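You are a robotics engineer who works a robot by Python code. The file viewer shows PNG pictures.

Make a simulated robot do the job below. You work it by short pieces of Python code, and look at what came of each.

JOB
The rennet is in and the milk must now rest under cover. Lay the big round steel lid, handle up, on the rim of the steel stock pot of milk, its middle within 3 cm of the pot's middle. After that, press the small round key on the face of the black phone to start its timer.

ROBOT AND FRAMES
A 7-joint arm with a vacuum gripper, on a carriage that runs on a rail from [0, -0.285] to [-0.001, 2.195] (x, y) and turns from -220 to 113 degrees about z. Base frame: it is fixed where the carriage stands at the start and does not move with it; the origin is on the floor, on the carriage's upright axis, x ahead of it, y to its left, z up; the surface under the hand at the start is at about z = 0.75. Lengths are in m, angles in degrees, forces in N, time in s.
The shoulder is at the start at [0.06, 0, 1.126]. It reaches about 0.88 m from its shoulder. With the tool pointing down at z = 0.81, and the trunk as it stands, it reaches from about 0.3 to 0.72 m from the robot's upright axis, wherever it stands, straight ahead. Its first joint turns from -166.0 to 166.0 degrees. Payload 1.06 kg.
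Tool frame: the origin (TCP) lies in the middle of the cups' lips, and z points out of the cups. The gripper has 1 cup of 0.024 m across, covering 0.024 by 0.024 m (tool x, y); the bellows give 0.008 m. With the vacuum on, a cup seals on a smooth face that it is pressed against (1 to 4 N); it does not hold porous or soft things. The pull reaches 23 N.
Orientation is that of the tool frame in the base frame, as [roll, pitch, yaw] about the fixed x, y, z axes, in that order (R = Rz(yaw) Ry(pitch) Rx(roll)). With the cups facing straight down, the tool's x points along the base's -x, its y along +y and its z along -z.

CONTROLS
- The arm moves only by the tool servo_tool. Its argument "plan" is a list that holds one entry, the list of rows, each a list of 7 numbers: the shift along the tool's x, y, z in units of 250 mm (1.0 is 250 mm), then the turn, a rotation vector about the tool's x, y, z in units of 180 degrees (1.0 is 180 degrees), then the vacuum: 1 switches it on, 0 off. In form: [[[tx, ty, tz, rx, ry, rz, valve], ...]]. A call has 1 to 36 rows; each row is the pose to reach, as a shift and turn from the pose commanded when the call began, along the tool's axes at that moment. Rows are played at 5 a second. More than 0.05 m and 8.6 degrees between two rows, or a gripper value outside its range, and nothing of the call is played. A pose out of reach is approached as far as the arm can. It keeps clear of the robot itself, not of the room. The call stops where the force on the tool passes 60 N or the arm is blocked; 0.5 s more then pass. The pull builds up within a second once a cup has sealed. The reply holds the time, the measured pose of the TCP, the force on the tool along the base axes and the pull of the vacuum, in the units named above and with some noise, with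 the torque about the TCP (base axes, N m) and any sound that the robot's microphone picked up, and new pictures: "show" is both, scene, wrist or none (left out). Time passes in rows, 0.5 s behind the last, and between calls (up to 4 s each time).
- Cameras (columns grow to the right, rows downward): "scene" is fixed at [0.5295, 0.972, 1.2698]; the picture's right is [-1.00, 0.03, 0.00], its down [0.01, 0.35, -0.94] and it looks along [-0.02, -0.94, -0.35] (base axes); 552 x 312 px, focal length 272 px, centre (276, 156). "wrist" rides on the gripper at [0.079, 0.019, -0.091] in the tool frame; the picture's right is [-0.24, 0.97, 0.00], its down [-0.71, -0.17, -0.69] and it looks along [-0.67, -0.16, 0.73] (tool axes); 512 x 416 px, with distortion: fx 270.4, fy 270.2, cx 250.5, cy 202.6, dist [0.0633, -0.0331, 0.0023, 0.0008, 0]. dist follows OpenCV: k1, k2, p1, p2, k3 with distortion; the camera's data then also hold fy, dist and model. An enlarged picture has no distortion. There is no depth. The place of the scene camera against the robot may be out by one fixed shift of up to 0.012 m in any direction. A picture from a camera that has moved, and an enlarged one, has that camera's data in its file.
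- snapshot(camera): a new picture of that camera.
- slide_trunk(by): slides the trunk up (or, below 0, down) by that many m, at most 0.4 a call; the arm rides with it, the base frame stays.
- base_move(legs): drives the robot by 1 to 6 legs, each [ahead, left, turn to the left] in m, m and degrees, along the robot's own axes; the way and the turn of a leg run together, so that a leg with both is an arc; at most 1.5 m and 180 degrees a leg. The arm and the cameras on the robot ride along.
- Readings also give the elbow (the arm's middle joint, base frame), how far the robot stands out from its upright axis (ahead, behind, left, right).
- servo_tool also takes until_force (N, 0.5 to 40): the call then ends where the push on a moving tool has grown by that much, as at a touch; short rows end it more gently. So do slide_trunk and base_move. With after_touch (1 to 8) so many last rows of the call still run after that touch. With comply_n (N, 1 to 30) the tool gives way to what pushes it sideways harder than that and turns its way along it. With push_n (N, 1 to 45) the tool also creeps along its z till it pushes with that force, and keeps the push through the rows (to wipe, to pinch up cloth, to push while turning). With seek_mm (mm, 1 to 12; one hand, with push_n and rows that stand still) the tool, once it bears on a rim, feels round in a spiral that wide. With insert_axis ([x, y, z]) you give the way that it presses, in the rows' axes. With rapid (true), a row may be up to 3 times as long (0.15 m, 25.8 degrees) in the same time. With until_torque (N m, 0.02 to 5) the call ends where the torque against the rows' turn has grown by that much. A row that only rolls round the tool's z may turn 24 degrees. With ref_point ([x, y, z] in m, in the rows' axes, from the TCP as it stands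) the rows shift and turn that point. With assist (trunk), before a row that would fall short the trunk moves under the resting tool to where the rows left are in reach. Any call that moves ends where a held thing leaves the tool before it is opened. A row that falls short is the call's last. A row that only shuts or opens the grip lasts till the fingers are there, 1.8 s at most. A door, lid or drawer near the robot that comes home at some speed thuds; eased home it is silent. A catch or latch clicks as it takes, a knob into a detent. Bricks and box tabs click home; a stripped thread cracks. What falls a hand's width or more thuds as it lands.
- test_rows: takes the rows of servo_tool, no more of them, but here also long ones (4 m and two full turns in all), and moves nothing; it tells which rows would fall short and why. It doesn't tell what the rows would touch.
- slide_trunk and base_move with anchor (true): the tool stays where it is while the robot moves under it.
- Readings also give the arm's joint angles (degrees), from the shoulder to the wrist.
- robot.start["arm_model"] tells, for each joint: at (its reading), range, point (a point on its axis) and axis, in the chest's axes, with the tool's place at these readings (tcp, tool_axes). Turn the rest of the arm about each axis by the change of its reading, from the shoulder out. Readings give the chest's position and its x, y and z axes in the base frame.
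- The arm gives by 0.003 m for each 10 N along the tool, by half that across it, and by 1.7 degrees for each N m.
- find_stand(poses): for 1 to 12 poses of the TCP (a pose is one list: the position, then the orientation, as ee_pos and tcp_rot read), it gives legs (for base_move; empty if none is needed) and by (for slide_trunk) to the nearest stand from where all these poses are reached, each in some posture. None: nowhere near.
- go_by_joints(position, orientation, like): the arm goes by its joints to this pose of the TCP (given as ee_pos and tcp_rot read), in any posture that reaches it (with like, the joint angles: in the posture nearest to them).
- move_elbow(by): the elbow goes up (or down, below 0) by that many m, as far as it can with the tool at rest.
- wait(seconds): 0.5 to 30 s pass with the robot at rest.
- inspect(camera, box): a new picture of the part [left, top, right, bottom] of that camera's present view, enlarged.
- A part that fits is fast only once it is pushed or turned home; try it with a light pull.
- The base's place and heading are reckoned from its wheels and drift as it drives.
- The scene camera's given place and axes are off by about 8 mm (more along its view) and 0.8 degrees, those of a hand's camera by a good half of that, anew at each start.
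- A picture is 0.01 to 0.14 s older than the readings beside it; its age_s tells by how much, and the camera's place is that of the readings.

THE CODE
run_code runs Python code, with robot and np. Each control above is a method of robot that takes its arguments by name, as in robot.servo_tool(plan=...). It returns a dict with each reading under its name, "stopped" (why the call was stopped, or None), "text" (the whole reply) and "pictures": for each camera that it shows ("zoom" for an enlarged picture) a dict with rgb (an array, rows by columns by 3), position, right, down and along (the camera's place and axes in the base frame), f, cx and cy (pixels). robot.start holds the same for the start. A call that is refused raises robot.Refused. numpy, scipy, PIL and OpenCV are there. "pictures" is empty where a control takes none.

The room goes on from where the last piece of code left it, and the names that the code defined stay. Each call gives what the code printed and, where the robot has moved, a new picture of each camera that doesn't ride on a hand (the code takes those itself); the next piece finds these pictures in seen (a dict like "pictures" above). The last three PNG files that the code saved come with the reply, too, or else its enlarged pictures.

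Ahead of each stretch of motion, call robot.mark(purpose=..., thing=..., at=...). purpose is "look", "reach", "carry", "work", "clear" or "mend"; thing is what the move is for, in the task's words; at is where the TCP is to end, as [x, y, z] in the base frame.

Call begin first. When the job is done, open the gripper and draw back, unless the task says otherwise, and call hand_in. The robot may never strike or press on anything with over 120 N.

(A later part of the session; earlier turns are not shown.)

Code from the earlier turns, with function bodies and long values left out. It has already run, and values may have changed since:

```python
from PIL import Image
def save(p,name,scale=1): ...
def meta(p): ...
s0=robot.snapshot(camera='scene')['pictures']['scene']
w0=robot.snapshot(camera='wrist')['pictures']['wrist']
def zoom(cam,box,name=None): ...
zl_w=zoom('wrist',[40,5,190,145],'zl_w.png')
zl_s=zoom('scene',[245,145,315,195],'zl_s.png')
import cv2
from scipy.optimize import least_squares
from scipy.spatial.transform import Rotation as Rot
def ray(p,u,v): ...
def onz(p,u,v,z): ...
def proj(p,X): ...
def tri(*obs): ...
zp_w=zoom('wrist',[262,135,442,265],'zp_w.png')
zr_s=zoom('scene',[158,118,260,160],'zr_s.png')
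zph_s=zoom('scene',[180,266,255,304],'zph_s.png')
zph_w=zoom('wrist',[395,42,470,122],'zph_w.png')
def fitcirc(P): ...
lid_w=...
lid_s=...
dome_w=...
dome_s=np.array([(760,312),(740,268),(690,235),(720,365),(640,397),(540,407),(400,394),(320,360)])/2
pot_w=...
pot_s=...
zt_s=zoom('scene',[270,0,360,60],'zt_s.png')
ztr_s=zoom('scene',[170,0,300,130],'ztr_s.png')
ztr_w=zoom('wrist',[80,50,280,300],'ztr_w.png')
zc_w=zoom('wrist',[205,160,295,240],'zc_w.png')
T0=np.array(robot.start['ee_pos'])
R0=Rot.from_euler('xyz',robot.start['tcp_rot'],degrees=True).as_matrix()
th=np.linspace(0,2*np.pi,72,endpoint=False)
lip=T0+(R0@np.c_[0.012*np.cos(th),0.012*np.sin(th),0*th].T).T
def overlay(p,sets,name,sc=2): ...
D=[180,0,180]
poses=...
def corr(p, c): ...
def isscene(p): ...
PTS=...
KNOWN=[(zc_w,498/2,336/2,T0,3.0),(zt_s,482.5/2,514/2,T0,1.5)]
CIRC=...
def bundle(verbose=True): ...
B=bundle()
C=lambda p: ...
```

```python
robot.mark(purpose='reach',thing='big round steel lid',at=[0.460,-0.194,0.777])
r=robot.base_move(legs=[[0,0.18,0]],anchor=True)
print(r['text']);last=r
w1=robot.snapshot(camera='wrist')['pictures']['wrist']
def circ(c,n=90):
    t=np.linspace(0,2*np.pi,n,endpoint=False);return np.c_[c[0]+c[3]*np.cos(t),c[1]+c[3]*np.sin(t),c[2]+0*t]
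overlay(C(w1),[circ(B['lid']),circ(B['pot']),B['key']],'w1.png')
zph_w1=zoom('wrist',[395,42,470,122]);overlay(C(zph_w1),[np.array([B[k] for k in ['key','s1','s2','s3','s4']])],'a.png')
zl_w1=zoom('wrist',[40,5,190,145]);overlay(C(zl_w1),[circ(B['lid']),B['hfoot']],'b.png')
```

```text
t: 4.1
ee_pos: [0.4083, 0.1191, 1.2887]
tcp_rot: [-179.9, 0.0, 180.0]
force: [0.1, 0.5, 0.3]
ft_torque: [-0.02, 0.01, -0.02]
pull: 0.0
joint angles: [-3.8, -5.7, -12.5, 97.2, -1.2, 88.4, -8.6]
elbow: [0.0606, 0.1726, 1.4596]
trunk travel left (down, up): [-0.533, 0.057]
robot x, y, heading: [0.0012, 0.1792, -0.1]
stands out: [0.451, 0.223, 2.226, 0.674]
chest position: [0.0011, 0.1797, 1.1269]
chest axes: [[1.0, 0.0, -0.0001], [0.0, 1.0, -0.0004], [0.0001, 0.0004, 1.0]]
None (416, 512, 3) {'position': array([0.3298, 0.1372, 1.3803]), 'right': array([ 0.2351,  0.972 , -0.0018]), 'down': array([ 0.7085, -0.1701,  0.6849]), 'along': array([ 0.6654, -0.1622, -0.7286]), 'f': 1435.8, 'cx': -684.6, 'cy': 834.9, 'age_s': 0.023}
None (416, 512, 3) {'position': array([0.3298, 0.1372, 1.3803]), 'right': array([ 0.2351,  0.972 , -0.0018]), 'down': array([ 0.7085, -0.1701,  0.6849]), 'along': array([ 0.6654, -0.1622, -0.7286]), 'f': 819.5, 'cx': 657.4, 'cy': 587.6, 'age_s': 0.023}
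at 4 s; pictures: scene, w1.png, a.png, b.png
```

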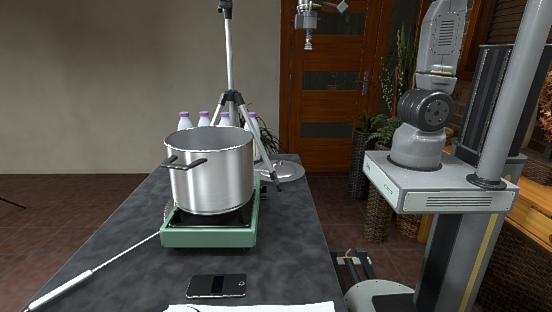

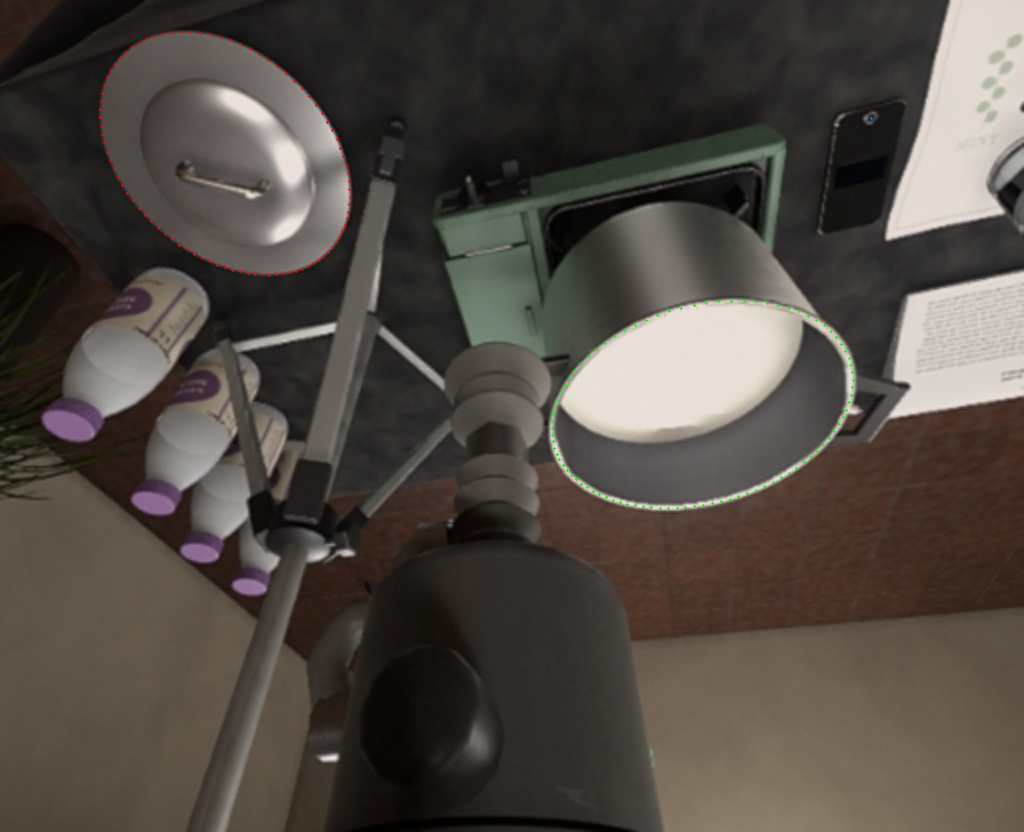

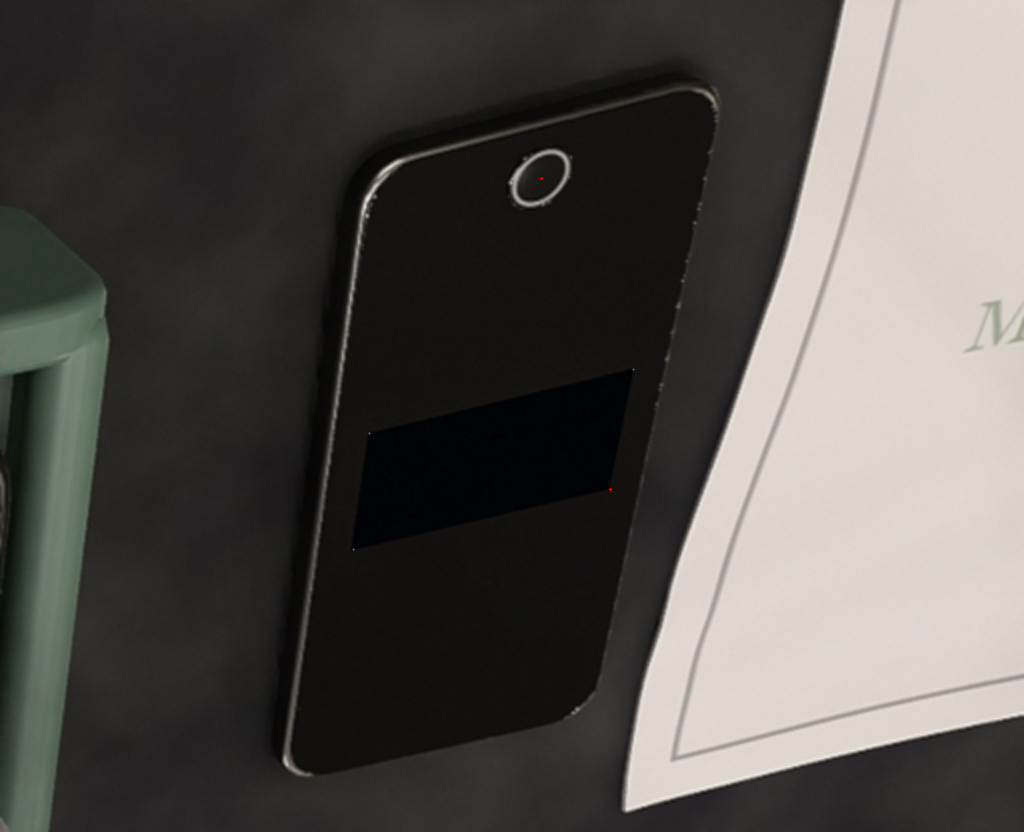

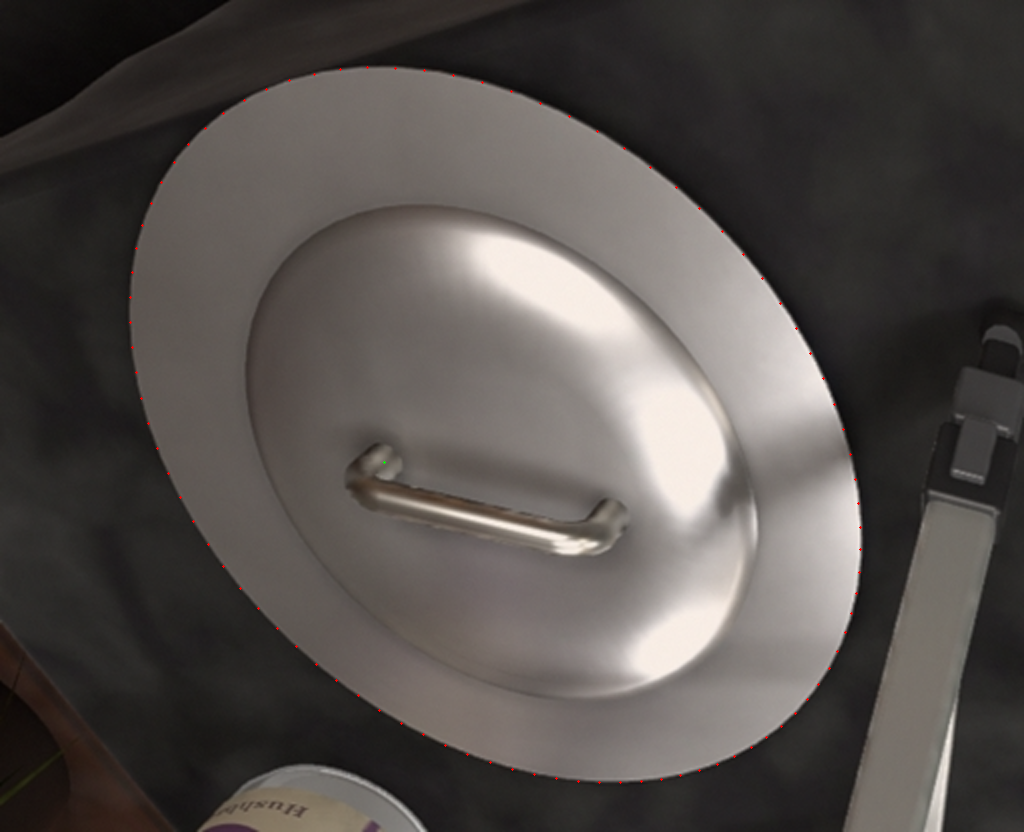

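```python
from math import comb
RD=np.diag([-1.,1.,-1.])
cmd={'p':np.array(last['ee_pos']),'R':RD.copy()}
def bez(P,n=400):
    P=np.array(P,float);k=len(P)-1;t=np.linspace(0,1,n)[:,None]
    return sum(comb(k,i)*t**i*(1-t)**(k-i)*P[i] for i in range(k+1))
def timed(curve,n,ramp=0.3):
    s=np.r_[0,np.cumsum(np.linalg.norm(np.diff(curve,axis=0),axis=1))]
    t=np.linspace(0,1,2001);v=np.minimum(1,np.minimum(t,1-t)/ramp);v=np.sin(v*np.pi/2)**1.5
    u=np.cumsum(v);u=(u-u[0])/(u[-1]-u[0]);f=np.interp(np.arange(1,n+1)/n,t,u)
    return np.stack([np.interp(f*s[-1],s,curve[:,i]) for i in range(3)],1),f
def mkrows(P,valve,Rs=None):
    rows=[]
    for i,p in enumerate(P):
        d=cmd['R'].T@(p-cmd['p'])/0.25
        rv=np.zeros(3) if Rs is None else Rot.from_matrix(cmd['R'].T@Rs[i]).as_rotvec()/np.pi
        rows.append([*map(float,d),*map(float,rv),valve if np.isscalar(valve) else valve[i]])
    return rows
pre=np.array([0.459,-0.193,0.85])
P,f=timed(bez([cmd['p'],[0.41,-0.06,1.2],[0.459,-0.193,1.03],pre]),18)
print(np.linalg.norm(np.diff(np.r_[[cmd['p']],P],axis=0),axis=1))
rows=mkrows(P,0)
t=robot.test_rows(plan=[rows]);print(t)
```

```text
[0.0027 0.012  0.0233 0.0337 0.0407 0.043  0.043  0.043  0.043  0.043
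 0.043  0.043  0.043  0.0406 0.0336 0.0232 0.0119 0.0026]
{'stopped': None, 'text': 'every row is in reach', 'every row is in reach': '', 'pictures': {}}
at 4 s; pictures: scene
```

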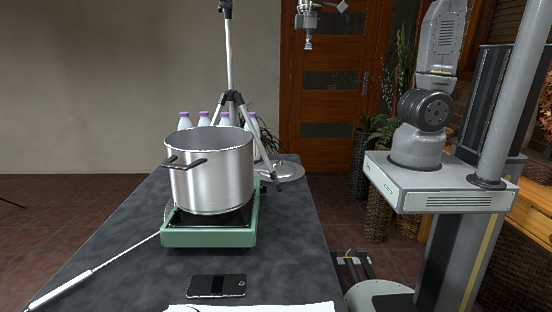

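```python
robot.mark(purpose='reach',thing='big round steel lid',at=[0.460,-0.194,0.777])
r=robot.servo_tool(plan=[rows]);print(r['text']);last=r;cmd['p']=pre.copy()
w2=robot.snapshot(camera='wrist')['pictures']['wrist']
overlay(C(w2),[circ(B['lid']),circ(B['pot']),np.array([B['hfoot'],B['tfoot']])],'w2.png')
zh_w2=zoom('wrist',[150,60,350,220]);save(zh_w2,'a.png',2)
zl_s2=zoom('scene',[245,125,325,185]);overlay(C(zl_s2),[np.array(r['ee_pos'])],'b.png')
```

```text
t: 7.9
ee_pos: [0.4593, -0.194, 0.8519]
tcp_rot: [-179.9, 0.0, 180.0]
force: [-0.4, 0.0, -0.2]
ft_torque: [-0.02, -0.02, 0.01]
pull: 0.1
joint angles: [30.6, 56.0, -18.2, 85.0, 22.5, 42.6, -57.9]
elbow: [0.3057, 0.019, 1.2825]
joints allow a turn about the tool's z of: [250.0, -160.0]
trunk travel left (down, up): [-0.533, 0.057]
robot x, y, heading: [0.0012, 0.1791, -0.1]
stands out: [0.513, 0.223, 2.226, 0.674]
chest position: [0.0011, 0.1792, 1.1269]
chest axes: [[1.0, 0.0, -0.0001], [0.0, 1.0, 0.0], [0.0001, 0.0, 1.0]]
None (416, 512, 3) {'position': array([ 0.3792, -0.1756,  0.9418]), 'right': array([ 0.2352,  0.9719, -0.0005]), 'down': array([ 0.7078, -0.171 ,  0.6854]), 'along': array([ 0.6661, -0.1615, -0.7282]), 'f': 698.2, 'cx': 257.3, 'cy': 367.7, 'age_s': 0.036}
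None (312, 552, 3) {'position': array([0.5295, 0.972 , 1.2698]), 'right': array([-0.9997,  0.0252,  0.    ]), 'down': array([ 0.0088,  0.3475, -0.9376]), 'along': array([-0.0236, -0.9373, -0.3476]), 'f': 1415.8, 'cx': 229.2, 'cy': 161.2, 'age_s': 0.022}
at 8 s; pictures: scene, w2.png, a.png, b.png
```

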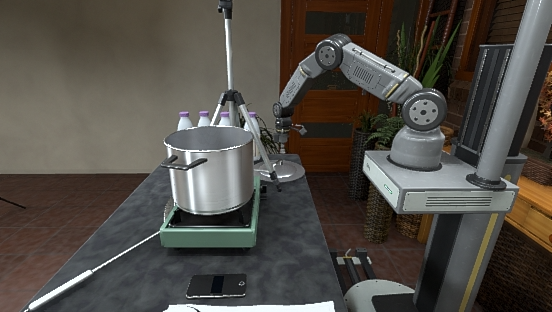

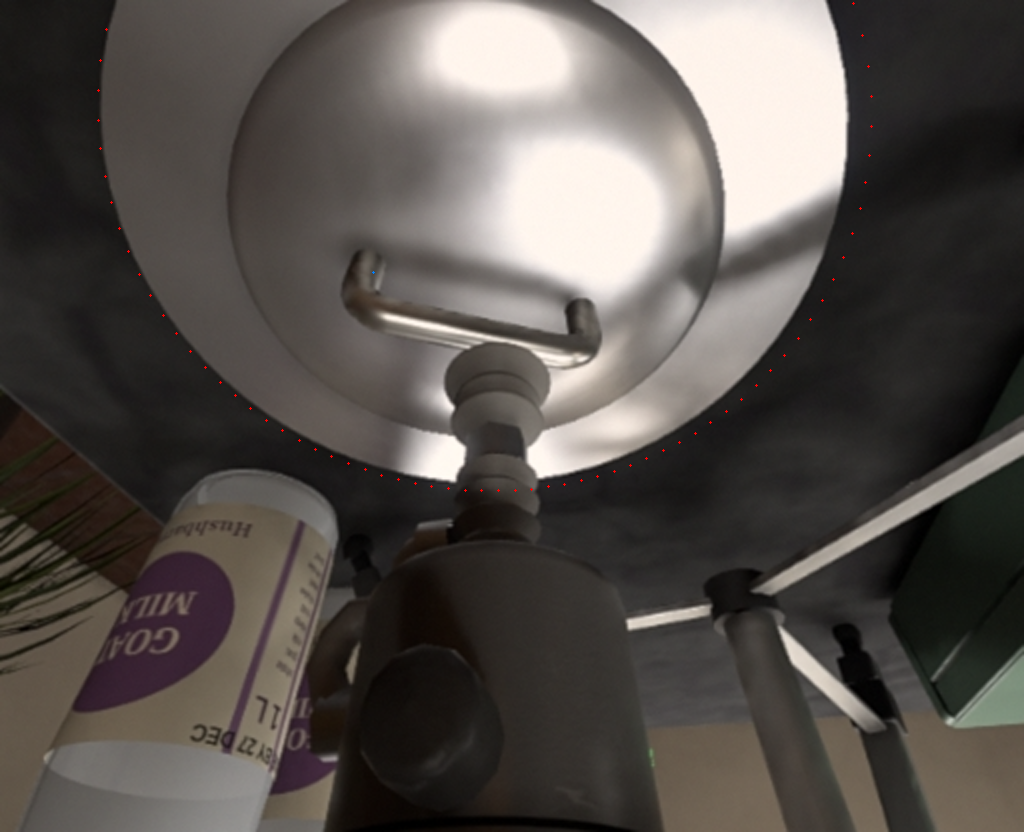

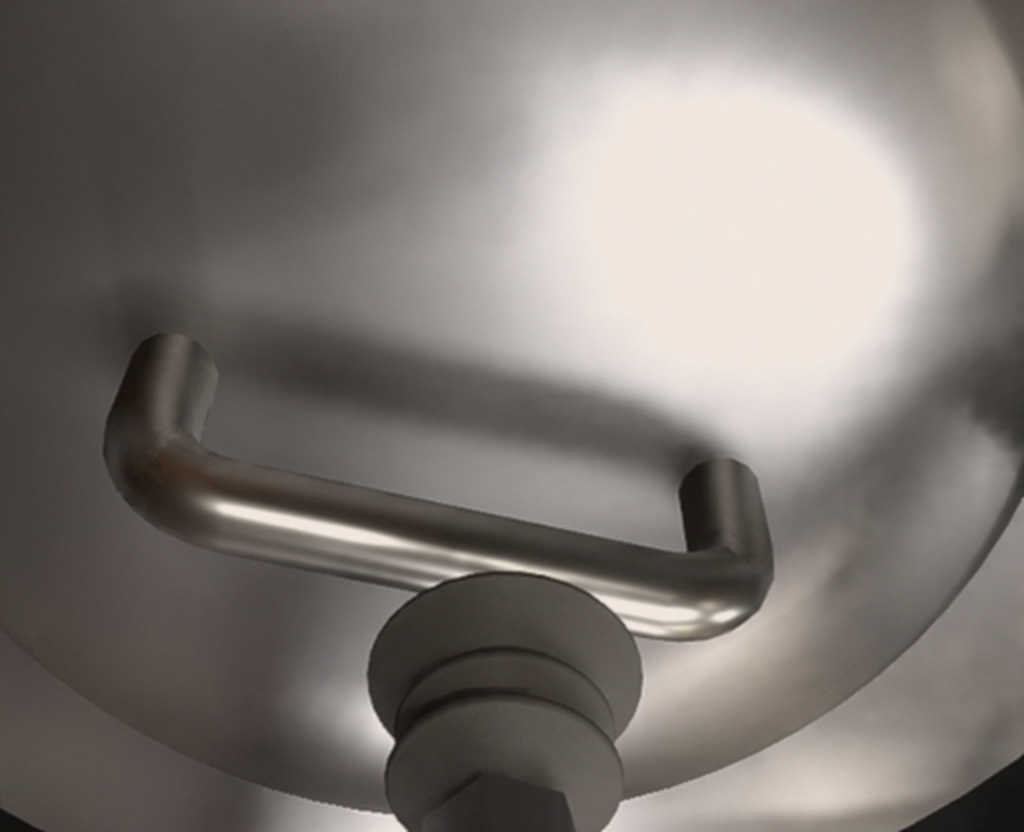

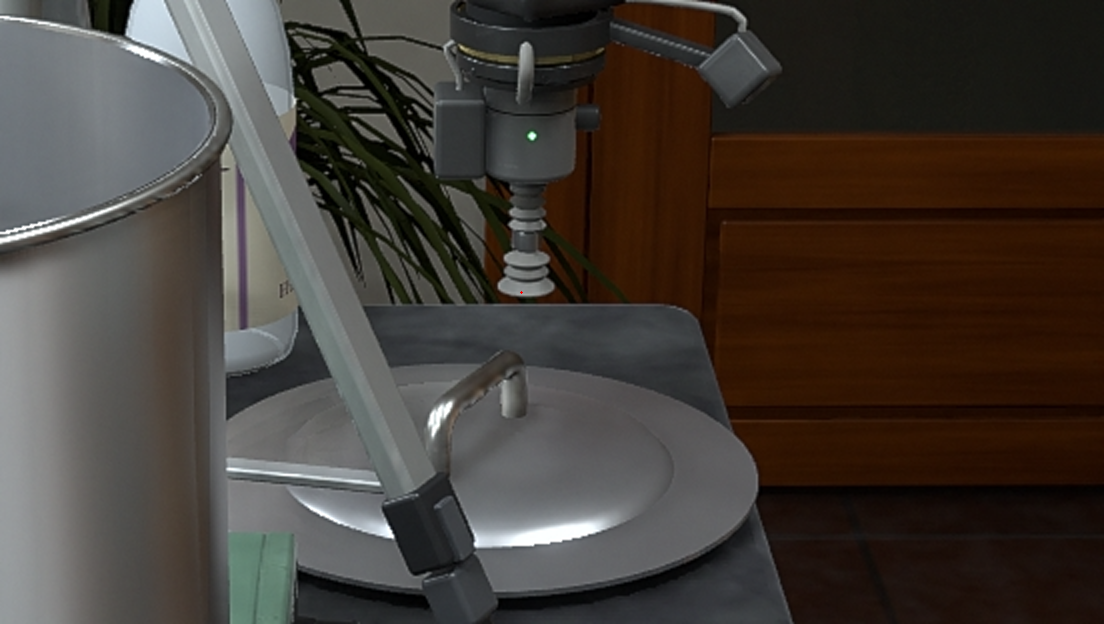

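```python
def axes(p):
    A=np.c_[p['right'],p['down'],p['along']];U,_,Vt=np.linalg.svd(A);return U@Vt
tcp_in_cam=axes(w0).T@(T0-w0['position'])
tcp_of=lambda p:np.array(p['position'])+axes(p)@tcp_in_cam
rr=robot.snapshot(camera='wrist');print(rr['text']);print(tcp_of(w2),tcp_of(rr['pictures']['wrist']))
from scipy.ndimage import map_coordinates,gaussian_filter
def edgepts(p,c,angs,w=14,sign=-1,minmag=4):
    g=gaussian_filter(np.asarray(p['rgb'],float).mean(2),0.7);out=[]
    for a in np.radians(angs):
        X=lambda rr_:np.array([c[0]+rr_*np.cos(a),c[1]+rr_*np.sin(a),c[2]])
        q=proj(C(p),X(c[3]))[0];n=proj(C(p),X(c[3]+0.002))[0]-q;n/=np.linalg.norm(n)
        s=np.arange(-w,w,0.1);U=q+s[:,None]*n
        if U[:,0].min()<1 or U[:,1].min()<1 or U[:,0].max()>g.shape[1]-2 or U[:,1].max()>g.shape[0]-2: continue
        v=map_coordinates(g,[U[:,1]-0.5,U[:,0]-0.5],order=3);d=sign*np.gradient(v,0.1);j=d.argmax()
        if d[j]>minmag: out.append(U[j])
    return np.array(out)
e2=edgepts(w2,B['lid'],np.arange(-130,130,8))
e2=e2[(e2[:,0]<215)|(e2[:,0]>280)]
e0=edgepts(zl_w1,B['lid'],np.arange(0,360,15),w=6)
print(len(e2),len(e0))
CIRC['lid']=([(zl_w1,e0),(zl_s,lid_s),(w2,e2),(w2,e2)],B['lid'])
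PTS['hfoot'].append((zh_w2,174/2,372/2))
PTS['hfoot2']=[(zl_w,611/2,517/2),(zh_w2,719/2,489/2)]
KNOWN.append((zl_s2,526/2,287/2,tcp_of(w2),1.0))
B=bundle()
for p,e in [(zl_w1,e0),(w2,e2)]:
    print(fitcirc([onz(C(p),*q,B['lid'][2]) for q in e]))
hm=(B['hfoot']+B['hfoot2'])/2;hd=B['hfoot2']-B['hfoot'];print(hm,hd)
for z in [0.795,0.80,0.805]:
    print(z,onz(C(zh_w2),300/2,522/2,z),onz(C(zh_w2),650/2,592/2,z),onz(C(zl_w1),420/2,506/2,z),onz(C(zl_w1),550/2,536/2,z))
overlay(C(w2),[circ(B['lid']),np.array([B['hfoot'],B['hfoot2']])],'w2.png')
```

```text
taken
[ 0.4578 -0.1937  0.8502] [ 0.4578 -0.1937  0.8502]
27 24
cost 19.8375258586625 197 cs [ 0.0011 -0.0081 -0.0064] [-0.5907  0.5362 -0.7154] cw [ 0.0016  0.0014 -0.002 ] [0.2718 0.0611 0.0228]
key [0.588  0.4699 0.7574] [0.0021 0.0013 0.002 ]
s1 [0.6337 0.4452 0.7565] [0.0021 0.0012 0.002 ]
s2 [0.6327 0.4967 0.7566] [0.0022 0.0014 0.002 ]
s3 [0.6584 0.4975 0.7566] [0.0023 0.0014 0.002 ]
s4 [0.6594 0.4458 0.7566] [0.0022 0.0013 0.002 ]
hfoot [ 0.4605 -0.2419  0.7688] [0.0008 0.0007 0.0016]
tfoot [ 0.4747 -0.0101  0.7522] [0.0011 0.001  0.002 ]
cap1 [ 0.6062 -0.366   0.9943] [0.0017 0.0032 0.0021]
cap2 [ 0.7372 -0.3717  0.9935] [0.0021 0.0032 0.002 ]
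cap3 [ 0.8442 -0.3852  0.9922] [0.0024 0.0034 0.0021]
cap4 [ 0.9381 -0.3702  0.9918] [0.0026 0.0035 0.0021]
hfoot2 [ 0.4977 -0.1713  0.768 ] [0.001  0.0004 0.0014]
lid [ 0.4792 -0.2066  0.756   0.1281] [0.0007 0.0004 0.0007 0.0003]
pot [0.69   0.2222 1.0494 0.1216] [0.0014 0.0009 0.0012 0.0005]
(array([ 0.479 , -0.2064]), np.float64(0.1281366415739408), np.float64(0.00012698322678618673))
(array([ 0.4795, -0.2067]), np.float64(0.12806867714284212), np.float64(0.00012428251266133407))
[ 0.4791 -0.2066  0.7684] [ 0.0372  0.0706 -0.0008]
0.795 [ 0.4717 -0.2244  0.795 ] [ 0.4933 -0.1828  0.795 ] [ 0.4716 -0.2227  0.795 ] [ 0.492  -0.1836  0.795 ]
0.8 [ 0.4686 -0.2227  0.8   ] [ 0.4895 -0.1825  0.8   ] [ 0.4704 -0.2196  0.8   ] [ 0.4907 -0.1809  0.8   ]
0.805 [ 0.4655 -0.221   0.805 ] [ 0.4857 -0.1822  0.805 ] [ 0.4692 -0.2165  0.805 ] [ 0.4893 -0.1781  0.805 ]
at 8 s; pictures: w2.png
```

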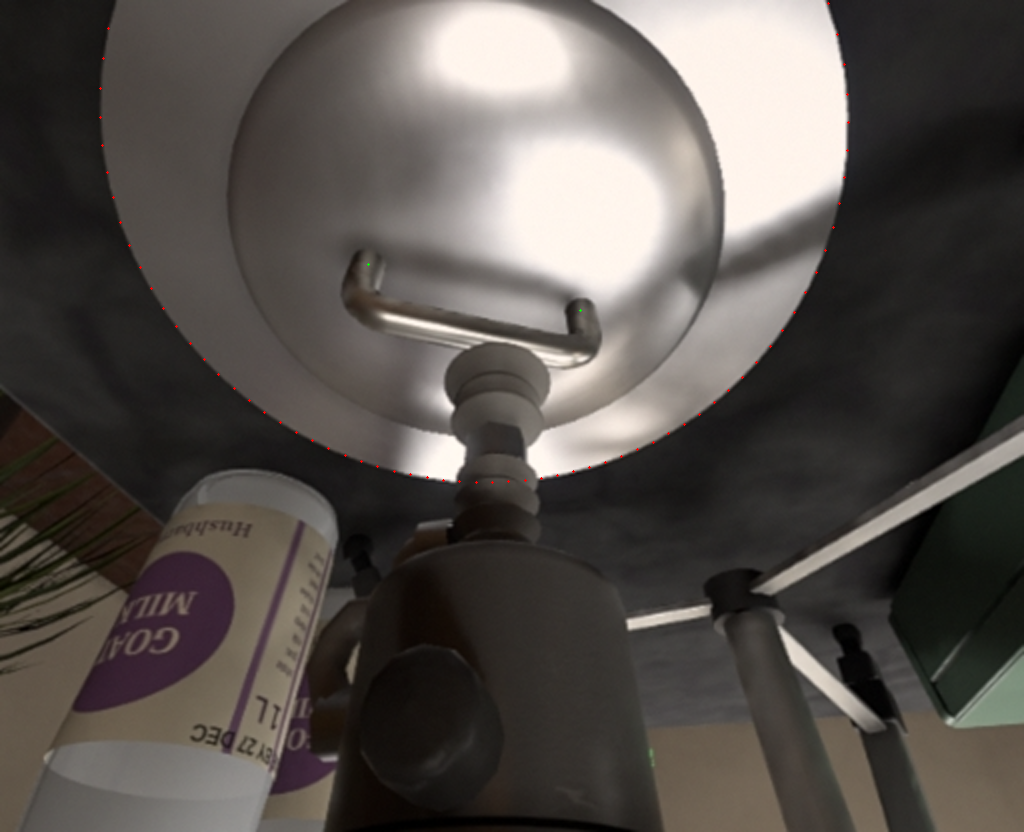

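```python
cmd['p']=tcp_of(w2)
hdir=hd[:2]/np.linalg.norm(hd[:2]);nrm=np.array([-hdir[1],hdir[0],0])
LC=B['lid'][:3].copy()
g=np.r_[LC[:2]+0.0205*nrm[:2],0.770];print(g)
tilt_axis=np.cross([0,0,1],nrm)   # turning about it leans the hand's top towards nrm
Rt=lambda deg:Rot.from_rotvec(tilt_axis*np.radians(deg)).as_matrix()@RD
zs=np.r_[np.linspace(0.845,0.780,14),np.arange(0.777,0.7595,-0.0025)]
fr=np.clip((0.85-zs)/0.035,0,1);fr=fr*fr*(3-2*fr)
P=np.c_[cmd['p'][:2]+fr[:,None]*(g[:2]-cmd['p'][:2]),zs]
rows=mkrows(P,[1 if z<0.786 else 0 for z in zs],[Rt(2.5*a) for a in fr])
robot.mark(purpose='reach',thing='big round steel lid',at=[float(v) for v in g])
r=robot.servo_tool(plan=[rows],until_force=3.0);print(r['text']);last=r
cmd['R']=Rt(2.5)
w3=robot.snapshot(camera='wrist')['pictures']['wrist'];print(tcp_of(w3));save(w3,'w3.png',2)
zl_s3=zoom('scene',[245,135,325,195]);save(zl_s3,'b.png',2)
```

```text
[ 0.4611 -0.197   0.77  ]
t: 12.1
ee_pos: [0.4622, -0.1972, 0.772]
tcp_rot: [-178.8, 1.9, -180.0]
force: [-0.4, 0.1, 0.1]
ft_torque: [0.08, 0.07, -0.01]
pull: 22.7
joint angles: [33.4, 65.7, -14.5, 80.9, 24.3, 34.3, -59.4]
elbow: [0.32, -0.0035, 1.23]
joints allow a turn about the tool's z of: [250.0, -160.0]
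trunk travel left (down, up): [-0.533, 0.057]
robot x, y, heading: [0.0012, 0.1791, -0.1]
stands out: [0.51, 0.223, 2.226, 0.674]
chest position: [-0.0001, 0.1783, 1.1262]
chest axes: [[1.0, 0.0, -0.0002], [0.0, 1.0, 0.0001], [0.0002, -0.0001, 1.0]]
stopped in row 18: the force on the tool changed by as much as was asked; the commanded pose now lies on the row's line, as far along as the tool got
[ 0.4609 -0.1971  0.7723]
None (312, 552, 3) {'position': array([0.5295, 0.972 , 1.2698]), 'right': array([-0.9997,  0.0252,  0.    ]), 'down': array([ 0.0088,  0.3475, -0.9376]), 'along': array([-0.0236, -0.9373, -0.3476]), 'f': 1415.8, 'cx': 229.2, 'cy': 109.2, 'age_s': 0.055}
at 12 s; pictures: scene, w3.png, b.png
```

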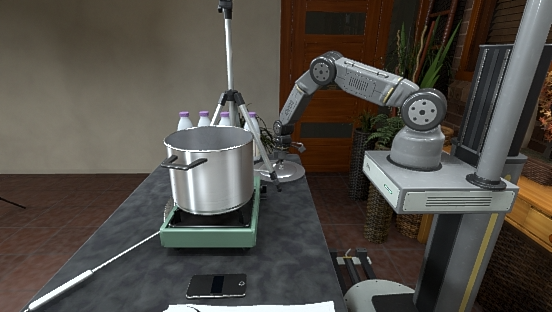

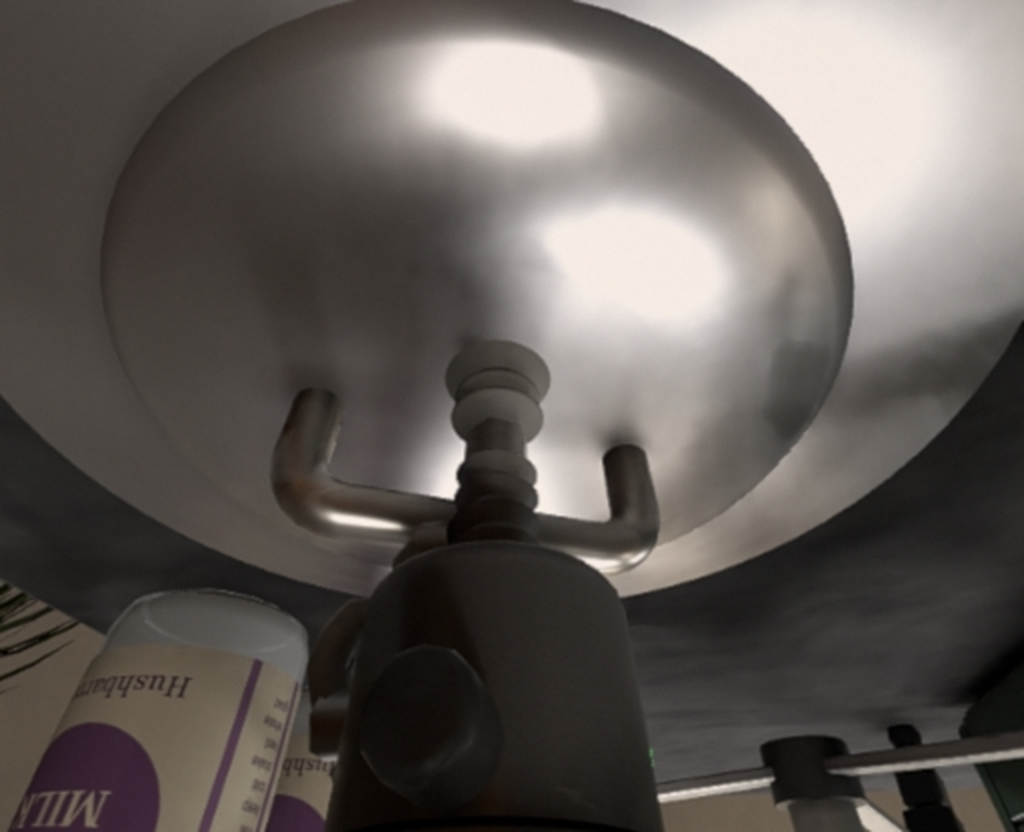

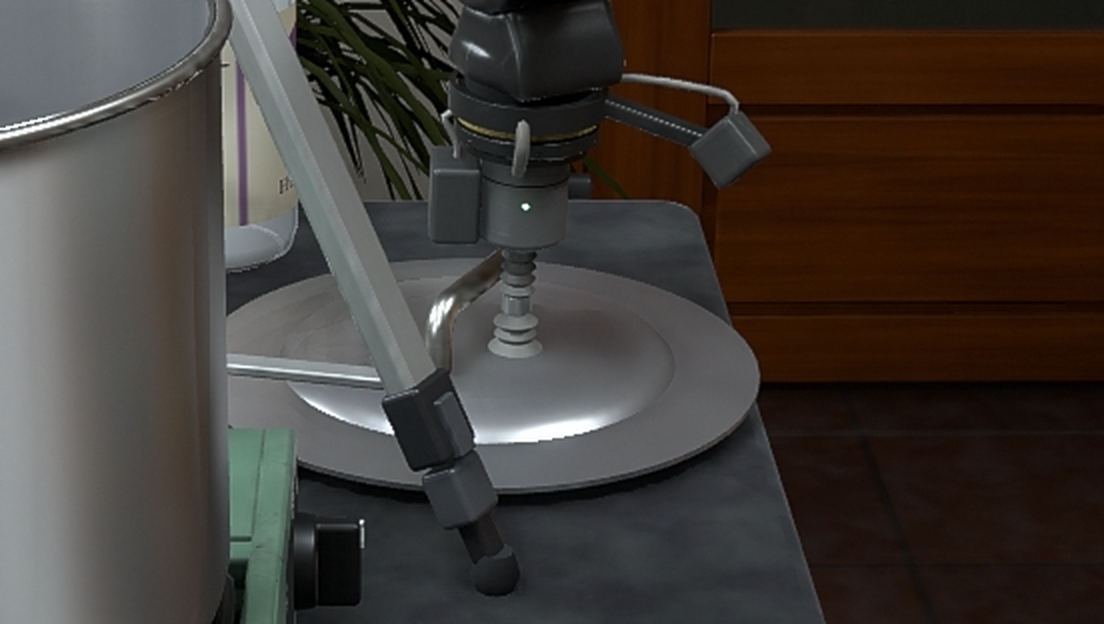

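```python
cmd['p']=tcp_of(w3);G0=cmd['p'].copy()
goal=np.r_[B['pot'][:2]+(G0-LC)[:2],1.068];print(goal)
robot.mark(purpose='carry',thing='big round steel lid',at=[float(v) for v in goal])
up=G0+[-0.008,0.0,0.05]
P,f=timed(bez([G0,G0+[0,0,0.03],up]),7,ramp=0.45)
r=robot.servo_tool(plan=[mkrows(P,1)]);print(r['text']);last=r;cmd['p']=up
w4=robot.snapshot(camera='wrist')['pictures']['wrist'];print(tcp_of(w4));save(w4,'w4.png',2)
zl_s4=zoom('scene',[245,130,325,190])
L4=np.r_[LC+tcp_of(w4)-G0,B['lid'][3]]
overlay(C(zl_s4),[circ(L4)],'b.png');overlay(C(w4),[circ(L4)],'w4.png')
```

```text
[0.6717 0.2317 1.068 ]
t: 14.0
ee_pos: [0.4538, -0.1964, 0.825]
tcp_rot: [-178.7, 2.3, -180.0]
force: [-0.7, -0.3, -3.4]
ft_torque: [0.04, 0.08, -0.01]
pull: 23.6
joint angles: [33.3, 57.8, -15.2, 86.4, 23.1, 36.3, -59.9]
elbow: [0.3042, 0.0052, 1.2736]
joints allow a turn about the tool's z of: [260.0, -160.0]
trunk travel left (down, up): [-0.533, 0.057]
robot x, y, heading: [0.0012, 0.1791, -0.1]
stands out: [0.501, 0.223, 2.226, 0.674]
chest position: [-0.0001, 0.1783, 1.1262]
chest axes: [[1.0, 0.0, -0.0002], [0.0, 1.0, 0.0002], [0.0002, -0.0002, 1.0]]
[ 0.4543 -0.1966  0.8247]
None (312, 552, 3) {'position': array([0.5295, 0.972 , 1.2698]), 'right': array([-0.9997,  0.0252,  0.    ]), 'down': array([ 0.0088,  0.3475, -0.9376]), 'along': array([-0.0236, -0.9373, -0.3476]), 'f': 1415.8, 'cx': 229.2, 'cy': 135.2, 'age_s': 0.031}
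at 14 s; pictures: scene, b.png, w4.png
```

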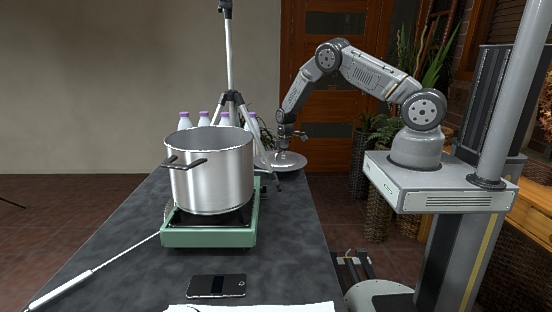

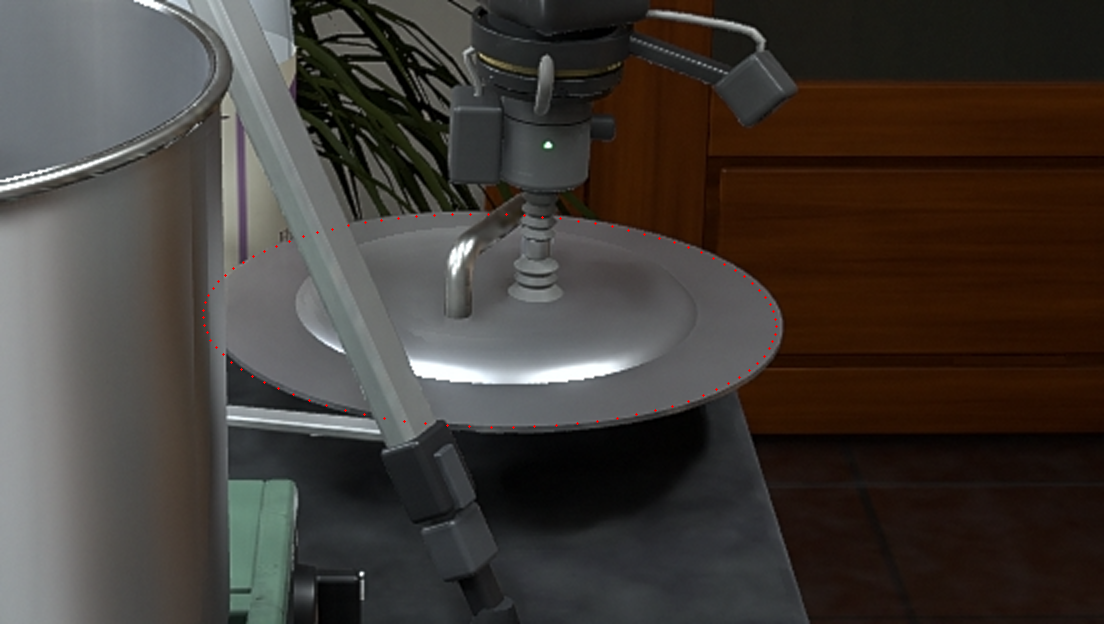

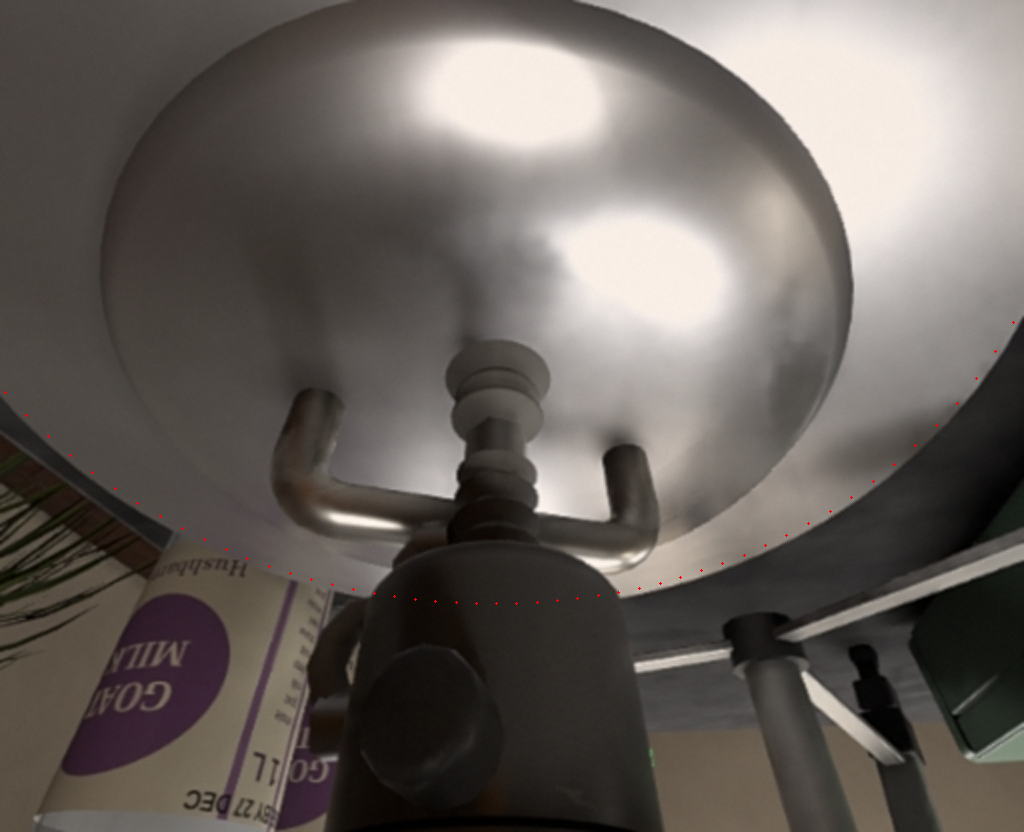

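```python
cmd['p']=tcp_of(w4)
legtop,e=tri((C(ztr_w),420/2,650/2),(C(ztr_s),574/2,476/2));print('legtop',legtop,e)
hub,e=tri((C(ztr_w),405/2,742/2),(C(ztr_s),533/2,433/2));print('hub',hub,e)
knob,e=tri((C(ztr_w),485/2,738/2),(C(ztr_s),526/2,444/2));print('knob',knob,e)
seg=lambda a,b,n=60:np.linspace(np.array(a,float),np.array(b,float),n)
OBS={'leg':(seg(B['tfoot'],legtop+(legtop-B['tfoot'])*0.08),0.018),
     'col':(seg([*hub[:2],0.8],[*hub[:2],1.5]),0.015),'hub':(seg(hub-[0,0,.05],hub),0.035),'knob':(knob[None],0.018),
     'bottle':(seg([*B['cap1'][:2],0.75],B['cap1']-[0,0,0.03]),0.046),
     'pot':(np.concatenate([circ([*B['pot'][:2],z,B['pot'][3]]) for z in np.linspace(0.85,B['pot'][2],12)]),0.004)}
off=LC-G0
def clear(P):
    out={}
    for k,(Q,rad) in OBS.items():
        m=[]
        for p in P:
            c=p+off;dh=np.maximum(0,np.linalg.norm(Q[:,:2]-c[:2],axis=1)-0.129);dz=np.maximum(0,np.maximum(Q[:,2]-c[2],c[2]-0.01-Q[:,2]))
            m.append(np.hypot(dh,dz).min()-rad)
        out[k]=(round(min(m),3),int(np.argmin(m)))
    return out
above=np.r_[goal[:2],1.105]
cv=bez([cmd['p'],[0.40,-0.20,0.98],[0.34,-0.17,1.13],[0.36,0.10,1.14],[0.50,0.23,1.13],[0.65,0.232,1.135],above])
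print(clear(cv))
P,f=timed(cv,30,ramp=0.25);print(P);print(np.linalg.norm(np.diff(P,axis=0),axis=1).max())
rows=mkrows(P,1);print(robot.test_rows(plan=[rows])['text'])
```

```text
legtop [ 0.636  -0.0976  1.1055] [1.3607095808499694e-05, 1.3607095808491193e-05]
hub [ 0.6688 -0.1137  1.136 ] [0.001498851300807613, 0.0014988513008078663]
knob [ 0.671  -0.0727  1.1352] [0.0013602568234438164, 0.0013602568234436197]
{'leg': (np.float64(0.035), 19), 'col': (np.float64(0.073), 0), 'hub': (np.float64(0.101), 156), 'knob': (np.float64(0.111), 211), 'bottle': (np.float64(0.033), 0), 'pot': (np.float64(0.025), 399)}
[[ 0.4539 -0.1966  0.8259]
 [ 0.452  -0.1967  0.8313]
 [ 0.4481 -0.1968  0.8422]
 [ 0.4421 -0.1965  0.8592]
 [ 0.4342 -0.1951  0.8816]
 [ 0.4247 -0.1915  0.9083]
 [ 0.4148 -0.1846  0.9375]
 [ 0.4053 -0.1736  0.9668]
 [ 0.3975 -0.1581  0.9945]
 [ 0.3917 -0.1383  1.0199]
 [ 0.3887 -0.1146  1.0423]
 [ 0.3885 -0.0881  1.0615]
 [ 0.3913 -0.0597  1.0775]
 [ 0.397  -0.0303  1.0907]
 [ 0.4054 -0.0005  1.1013]
 [ 0.4165  0.0291  1.1097]
 [ 0.4301  0.0582  1.1163]
 [ 0.4462  0.0863  1.1213]
 [ 0.4646  0.1131  1.1248]
 [ 0.4855  0.1382  1.1272]
 [ 0.5087  0.1613  1.1284]
 [ 0.5341  0.1819  1.1286]
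 [ 0.5615  0.1997  1.1278]
 [ 0.5897  0.2137  1.126 ]
 [ 0.6164  0.2233  1.1231]
 [ 0.6392  0.2287  1.1193]
 [ 0.6562  0.2311  1.1146]
 [ 0.6666  0.2317  1.1096]
 [ 0.6709  0.2318  1.106 ]
 [ 0.6717  0.2317  1.105 ]]
0.03274291789814208
every row is in reach
at 14 s; pictures: scene
```

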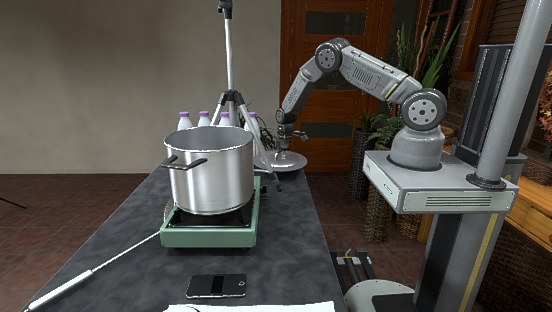

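```python
robot.mark(purpose='carry',thing='big round steel lid',at=[float(v) for v in goal])
r=robot.servo_tool(plan=[rows]);print(r['text']);last=r
w5=robot.snapshot(camera='wrist')['pictures']['wrist'];print(tcp_of(w5))
zp_s5=zoom('scene',[152,95,268,161])
L5=np.r_[LC+tcp_of(w5)-G0,B['lid'][3]]
overlay(C(zp_s5),[circ(L5),circ(B['pot']),tcp_of(w5)],'b.png');overlay(C(w5),[circ(L5),circ(B['pot'])],'w5.png')
```

```text
t: 20.2
ee_pos: [0.6707, 0.23, 1.1047]
tcp_rot: [-178.7, 2.3, 179.9]
force: [0.7, 0.2, -3.2]
ft_torque: [0.07, 0.08, 0.03]
pull: 23.2
joint angles: [-9.1, 44.5, -7.4, 57.3, 3.9, 76.2, 3.0]
elbow: [0.3163, 0.2164, 1.337]
joints allow a turn about the tool's z of: [180.0, -190.0]
trunk travel left (down, up): [-0.533, 0.057]
robot x, y, heading: [0.0012, 0.1791, -0.1]
stands out: [0.71, 0.223, 2.226, 0.674]
chest position: [-0.0001, 0.1784, 1.1259]
chest axes: [[1.0, 0.0, -0.0002], [0.0, 1.0, 0.0], [0.0002, 0.0, 1.0]]
[0.6717 0.2319 1.1049]
None (312, 552, 3) {'position': array([0.5295, 0.972 , 1.2698]), 'right': array([-0.9997,  0.0252,  0.    ]), 'down': array([ 0.0088,  0.3475, -0.9376]), 'along': array([-0.0236, -0.9373, -0.3476]), 'f': 1287.1, 'cx': 588.0, 'cy': 288.4, 'age_s': 0.04}
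at 20 s; pictures: scene, b.png, w5.png
```

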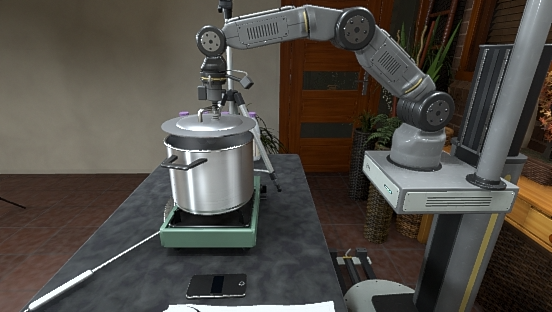

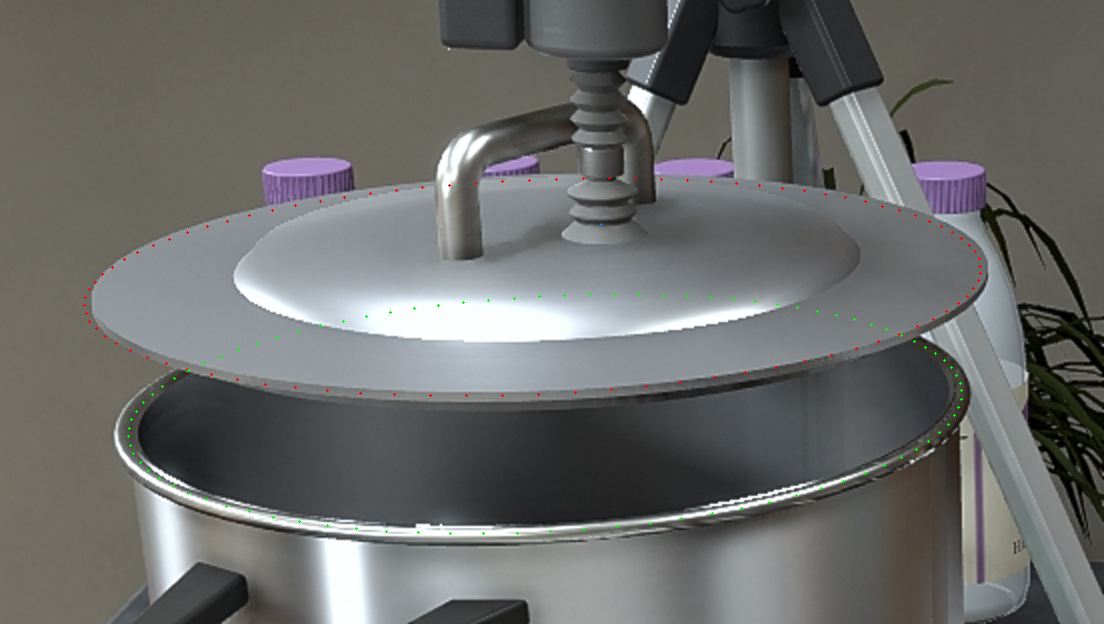

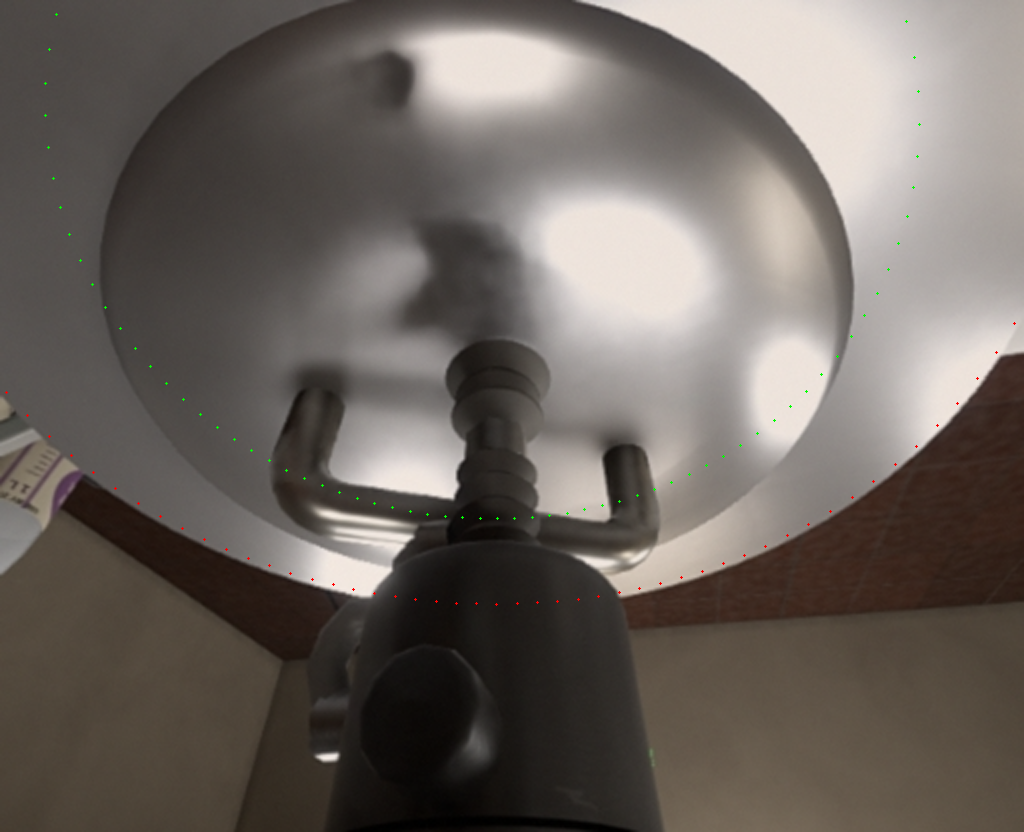

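```python
cmd['p']=tcp_of(w5)
tgt=goal[:2]+[0.0008,0]
zs=np.r_[np.linspace(1.100,1.080,5),np.arange(1.077,1.058,-0.002)]
fr=np.clip((1.105-zs)/0.015,0,1)
P=np.c_[cmd['p'][:2]+fr[:,None]*(tgt-cmd['p'][:2]),zs]
robot.mark(purpose='carry',thing='big round steel lid',at=[float(tgt[0]),float(tgt[1]),1.070])
r=robot.servo_tool(plan=[mkrows(P,1)],until_force=3.5);print(r['text']);last=r
w6=robot.snapshot(camera='wrist')['pictures']['wrist'];print(tcp_of(w6))
zp_s6=zoom('scene',[152,100,268,166]);save(zp_s6,'b.png',2)
```

```text
t: 23.4
ee_pos: [0.6718, 0.2317, 1.0675]
tcp_rot: [-178.8, 2.2, 179.9]
force: [0.4, 0.2, -2.0]
ft_torque: [0.03, 0.12, -0.04]
pull: 23.2
joint angles: [-9.1, 46.0, -7.1, 61.0, 4.0, 71.1, 3.0]
elbow: [0.3179, 0.2151, 1.3309]
joints allow a turn about the tool's z of: [190.0, -190.0]
trunk travel left (down, up): [-0.533, 0.057]
robot x, y, heading: [0.0012, 0.1791, -0.1]
stands out: [0.711, 0.223, 2.226, 0.674]
chest position: [-0.0001, 0.1784, 1.1259]
chest axes: [[1.0, 0.0, -0.0002], [0.0, 1.0, 0.0], [0.0002, 0.0, 1.0]]
stopped in row 13: the force on the tool changed by as much as was asked; the commanded pose now lies on the row's line, as far along as the tool got
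[0.672  0.2326 1.0658]
None (312, 552, 3) {'position': array([0.5295, 0.972 , 1.2698]), 'right': array([-0.9997,  0.0252,  0.    ]), 'down': array([ 0.0088,  0.3475, -0.9376]), 'along': array([-0.0236, -0.9373, -0.3476]), 'f': 1287.1, 'cx': 588.0, 'cy': 264.7, 'age_s': 0.035}
at 23 s; pictures: scene, b.png
```

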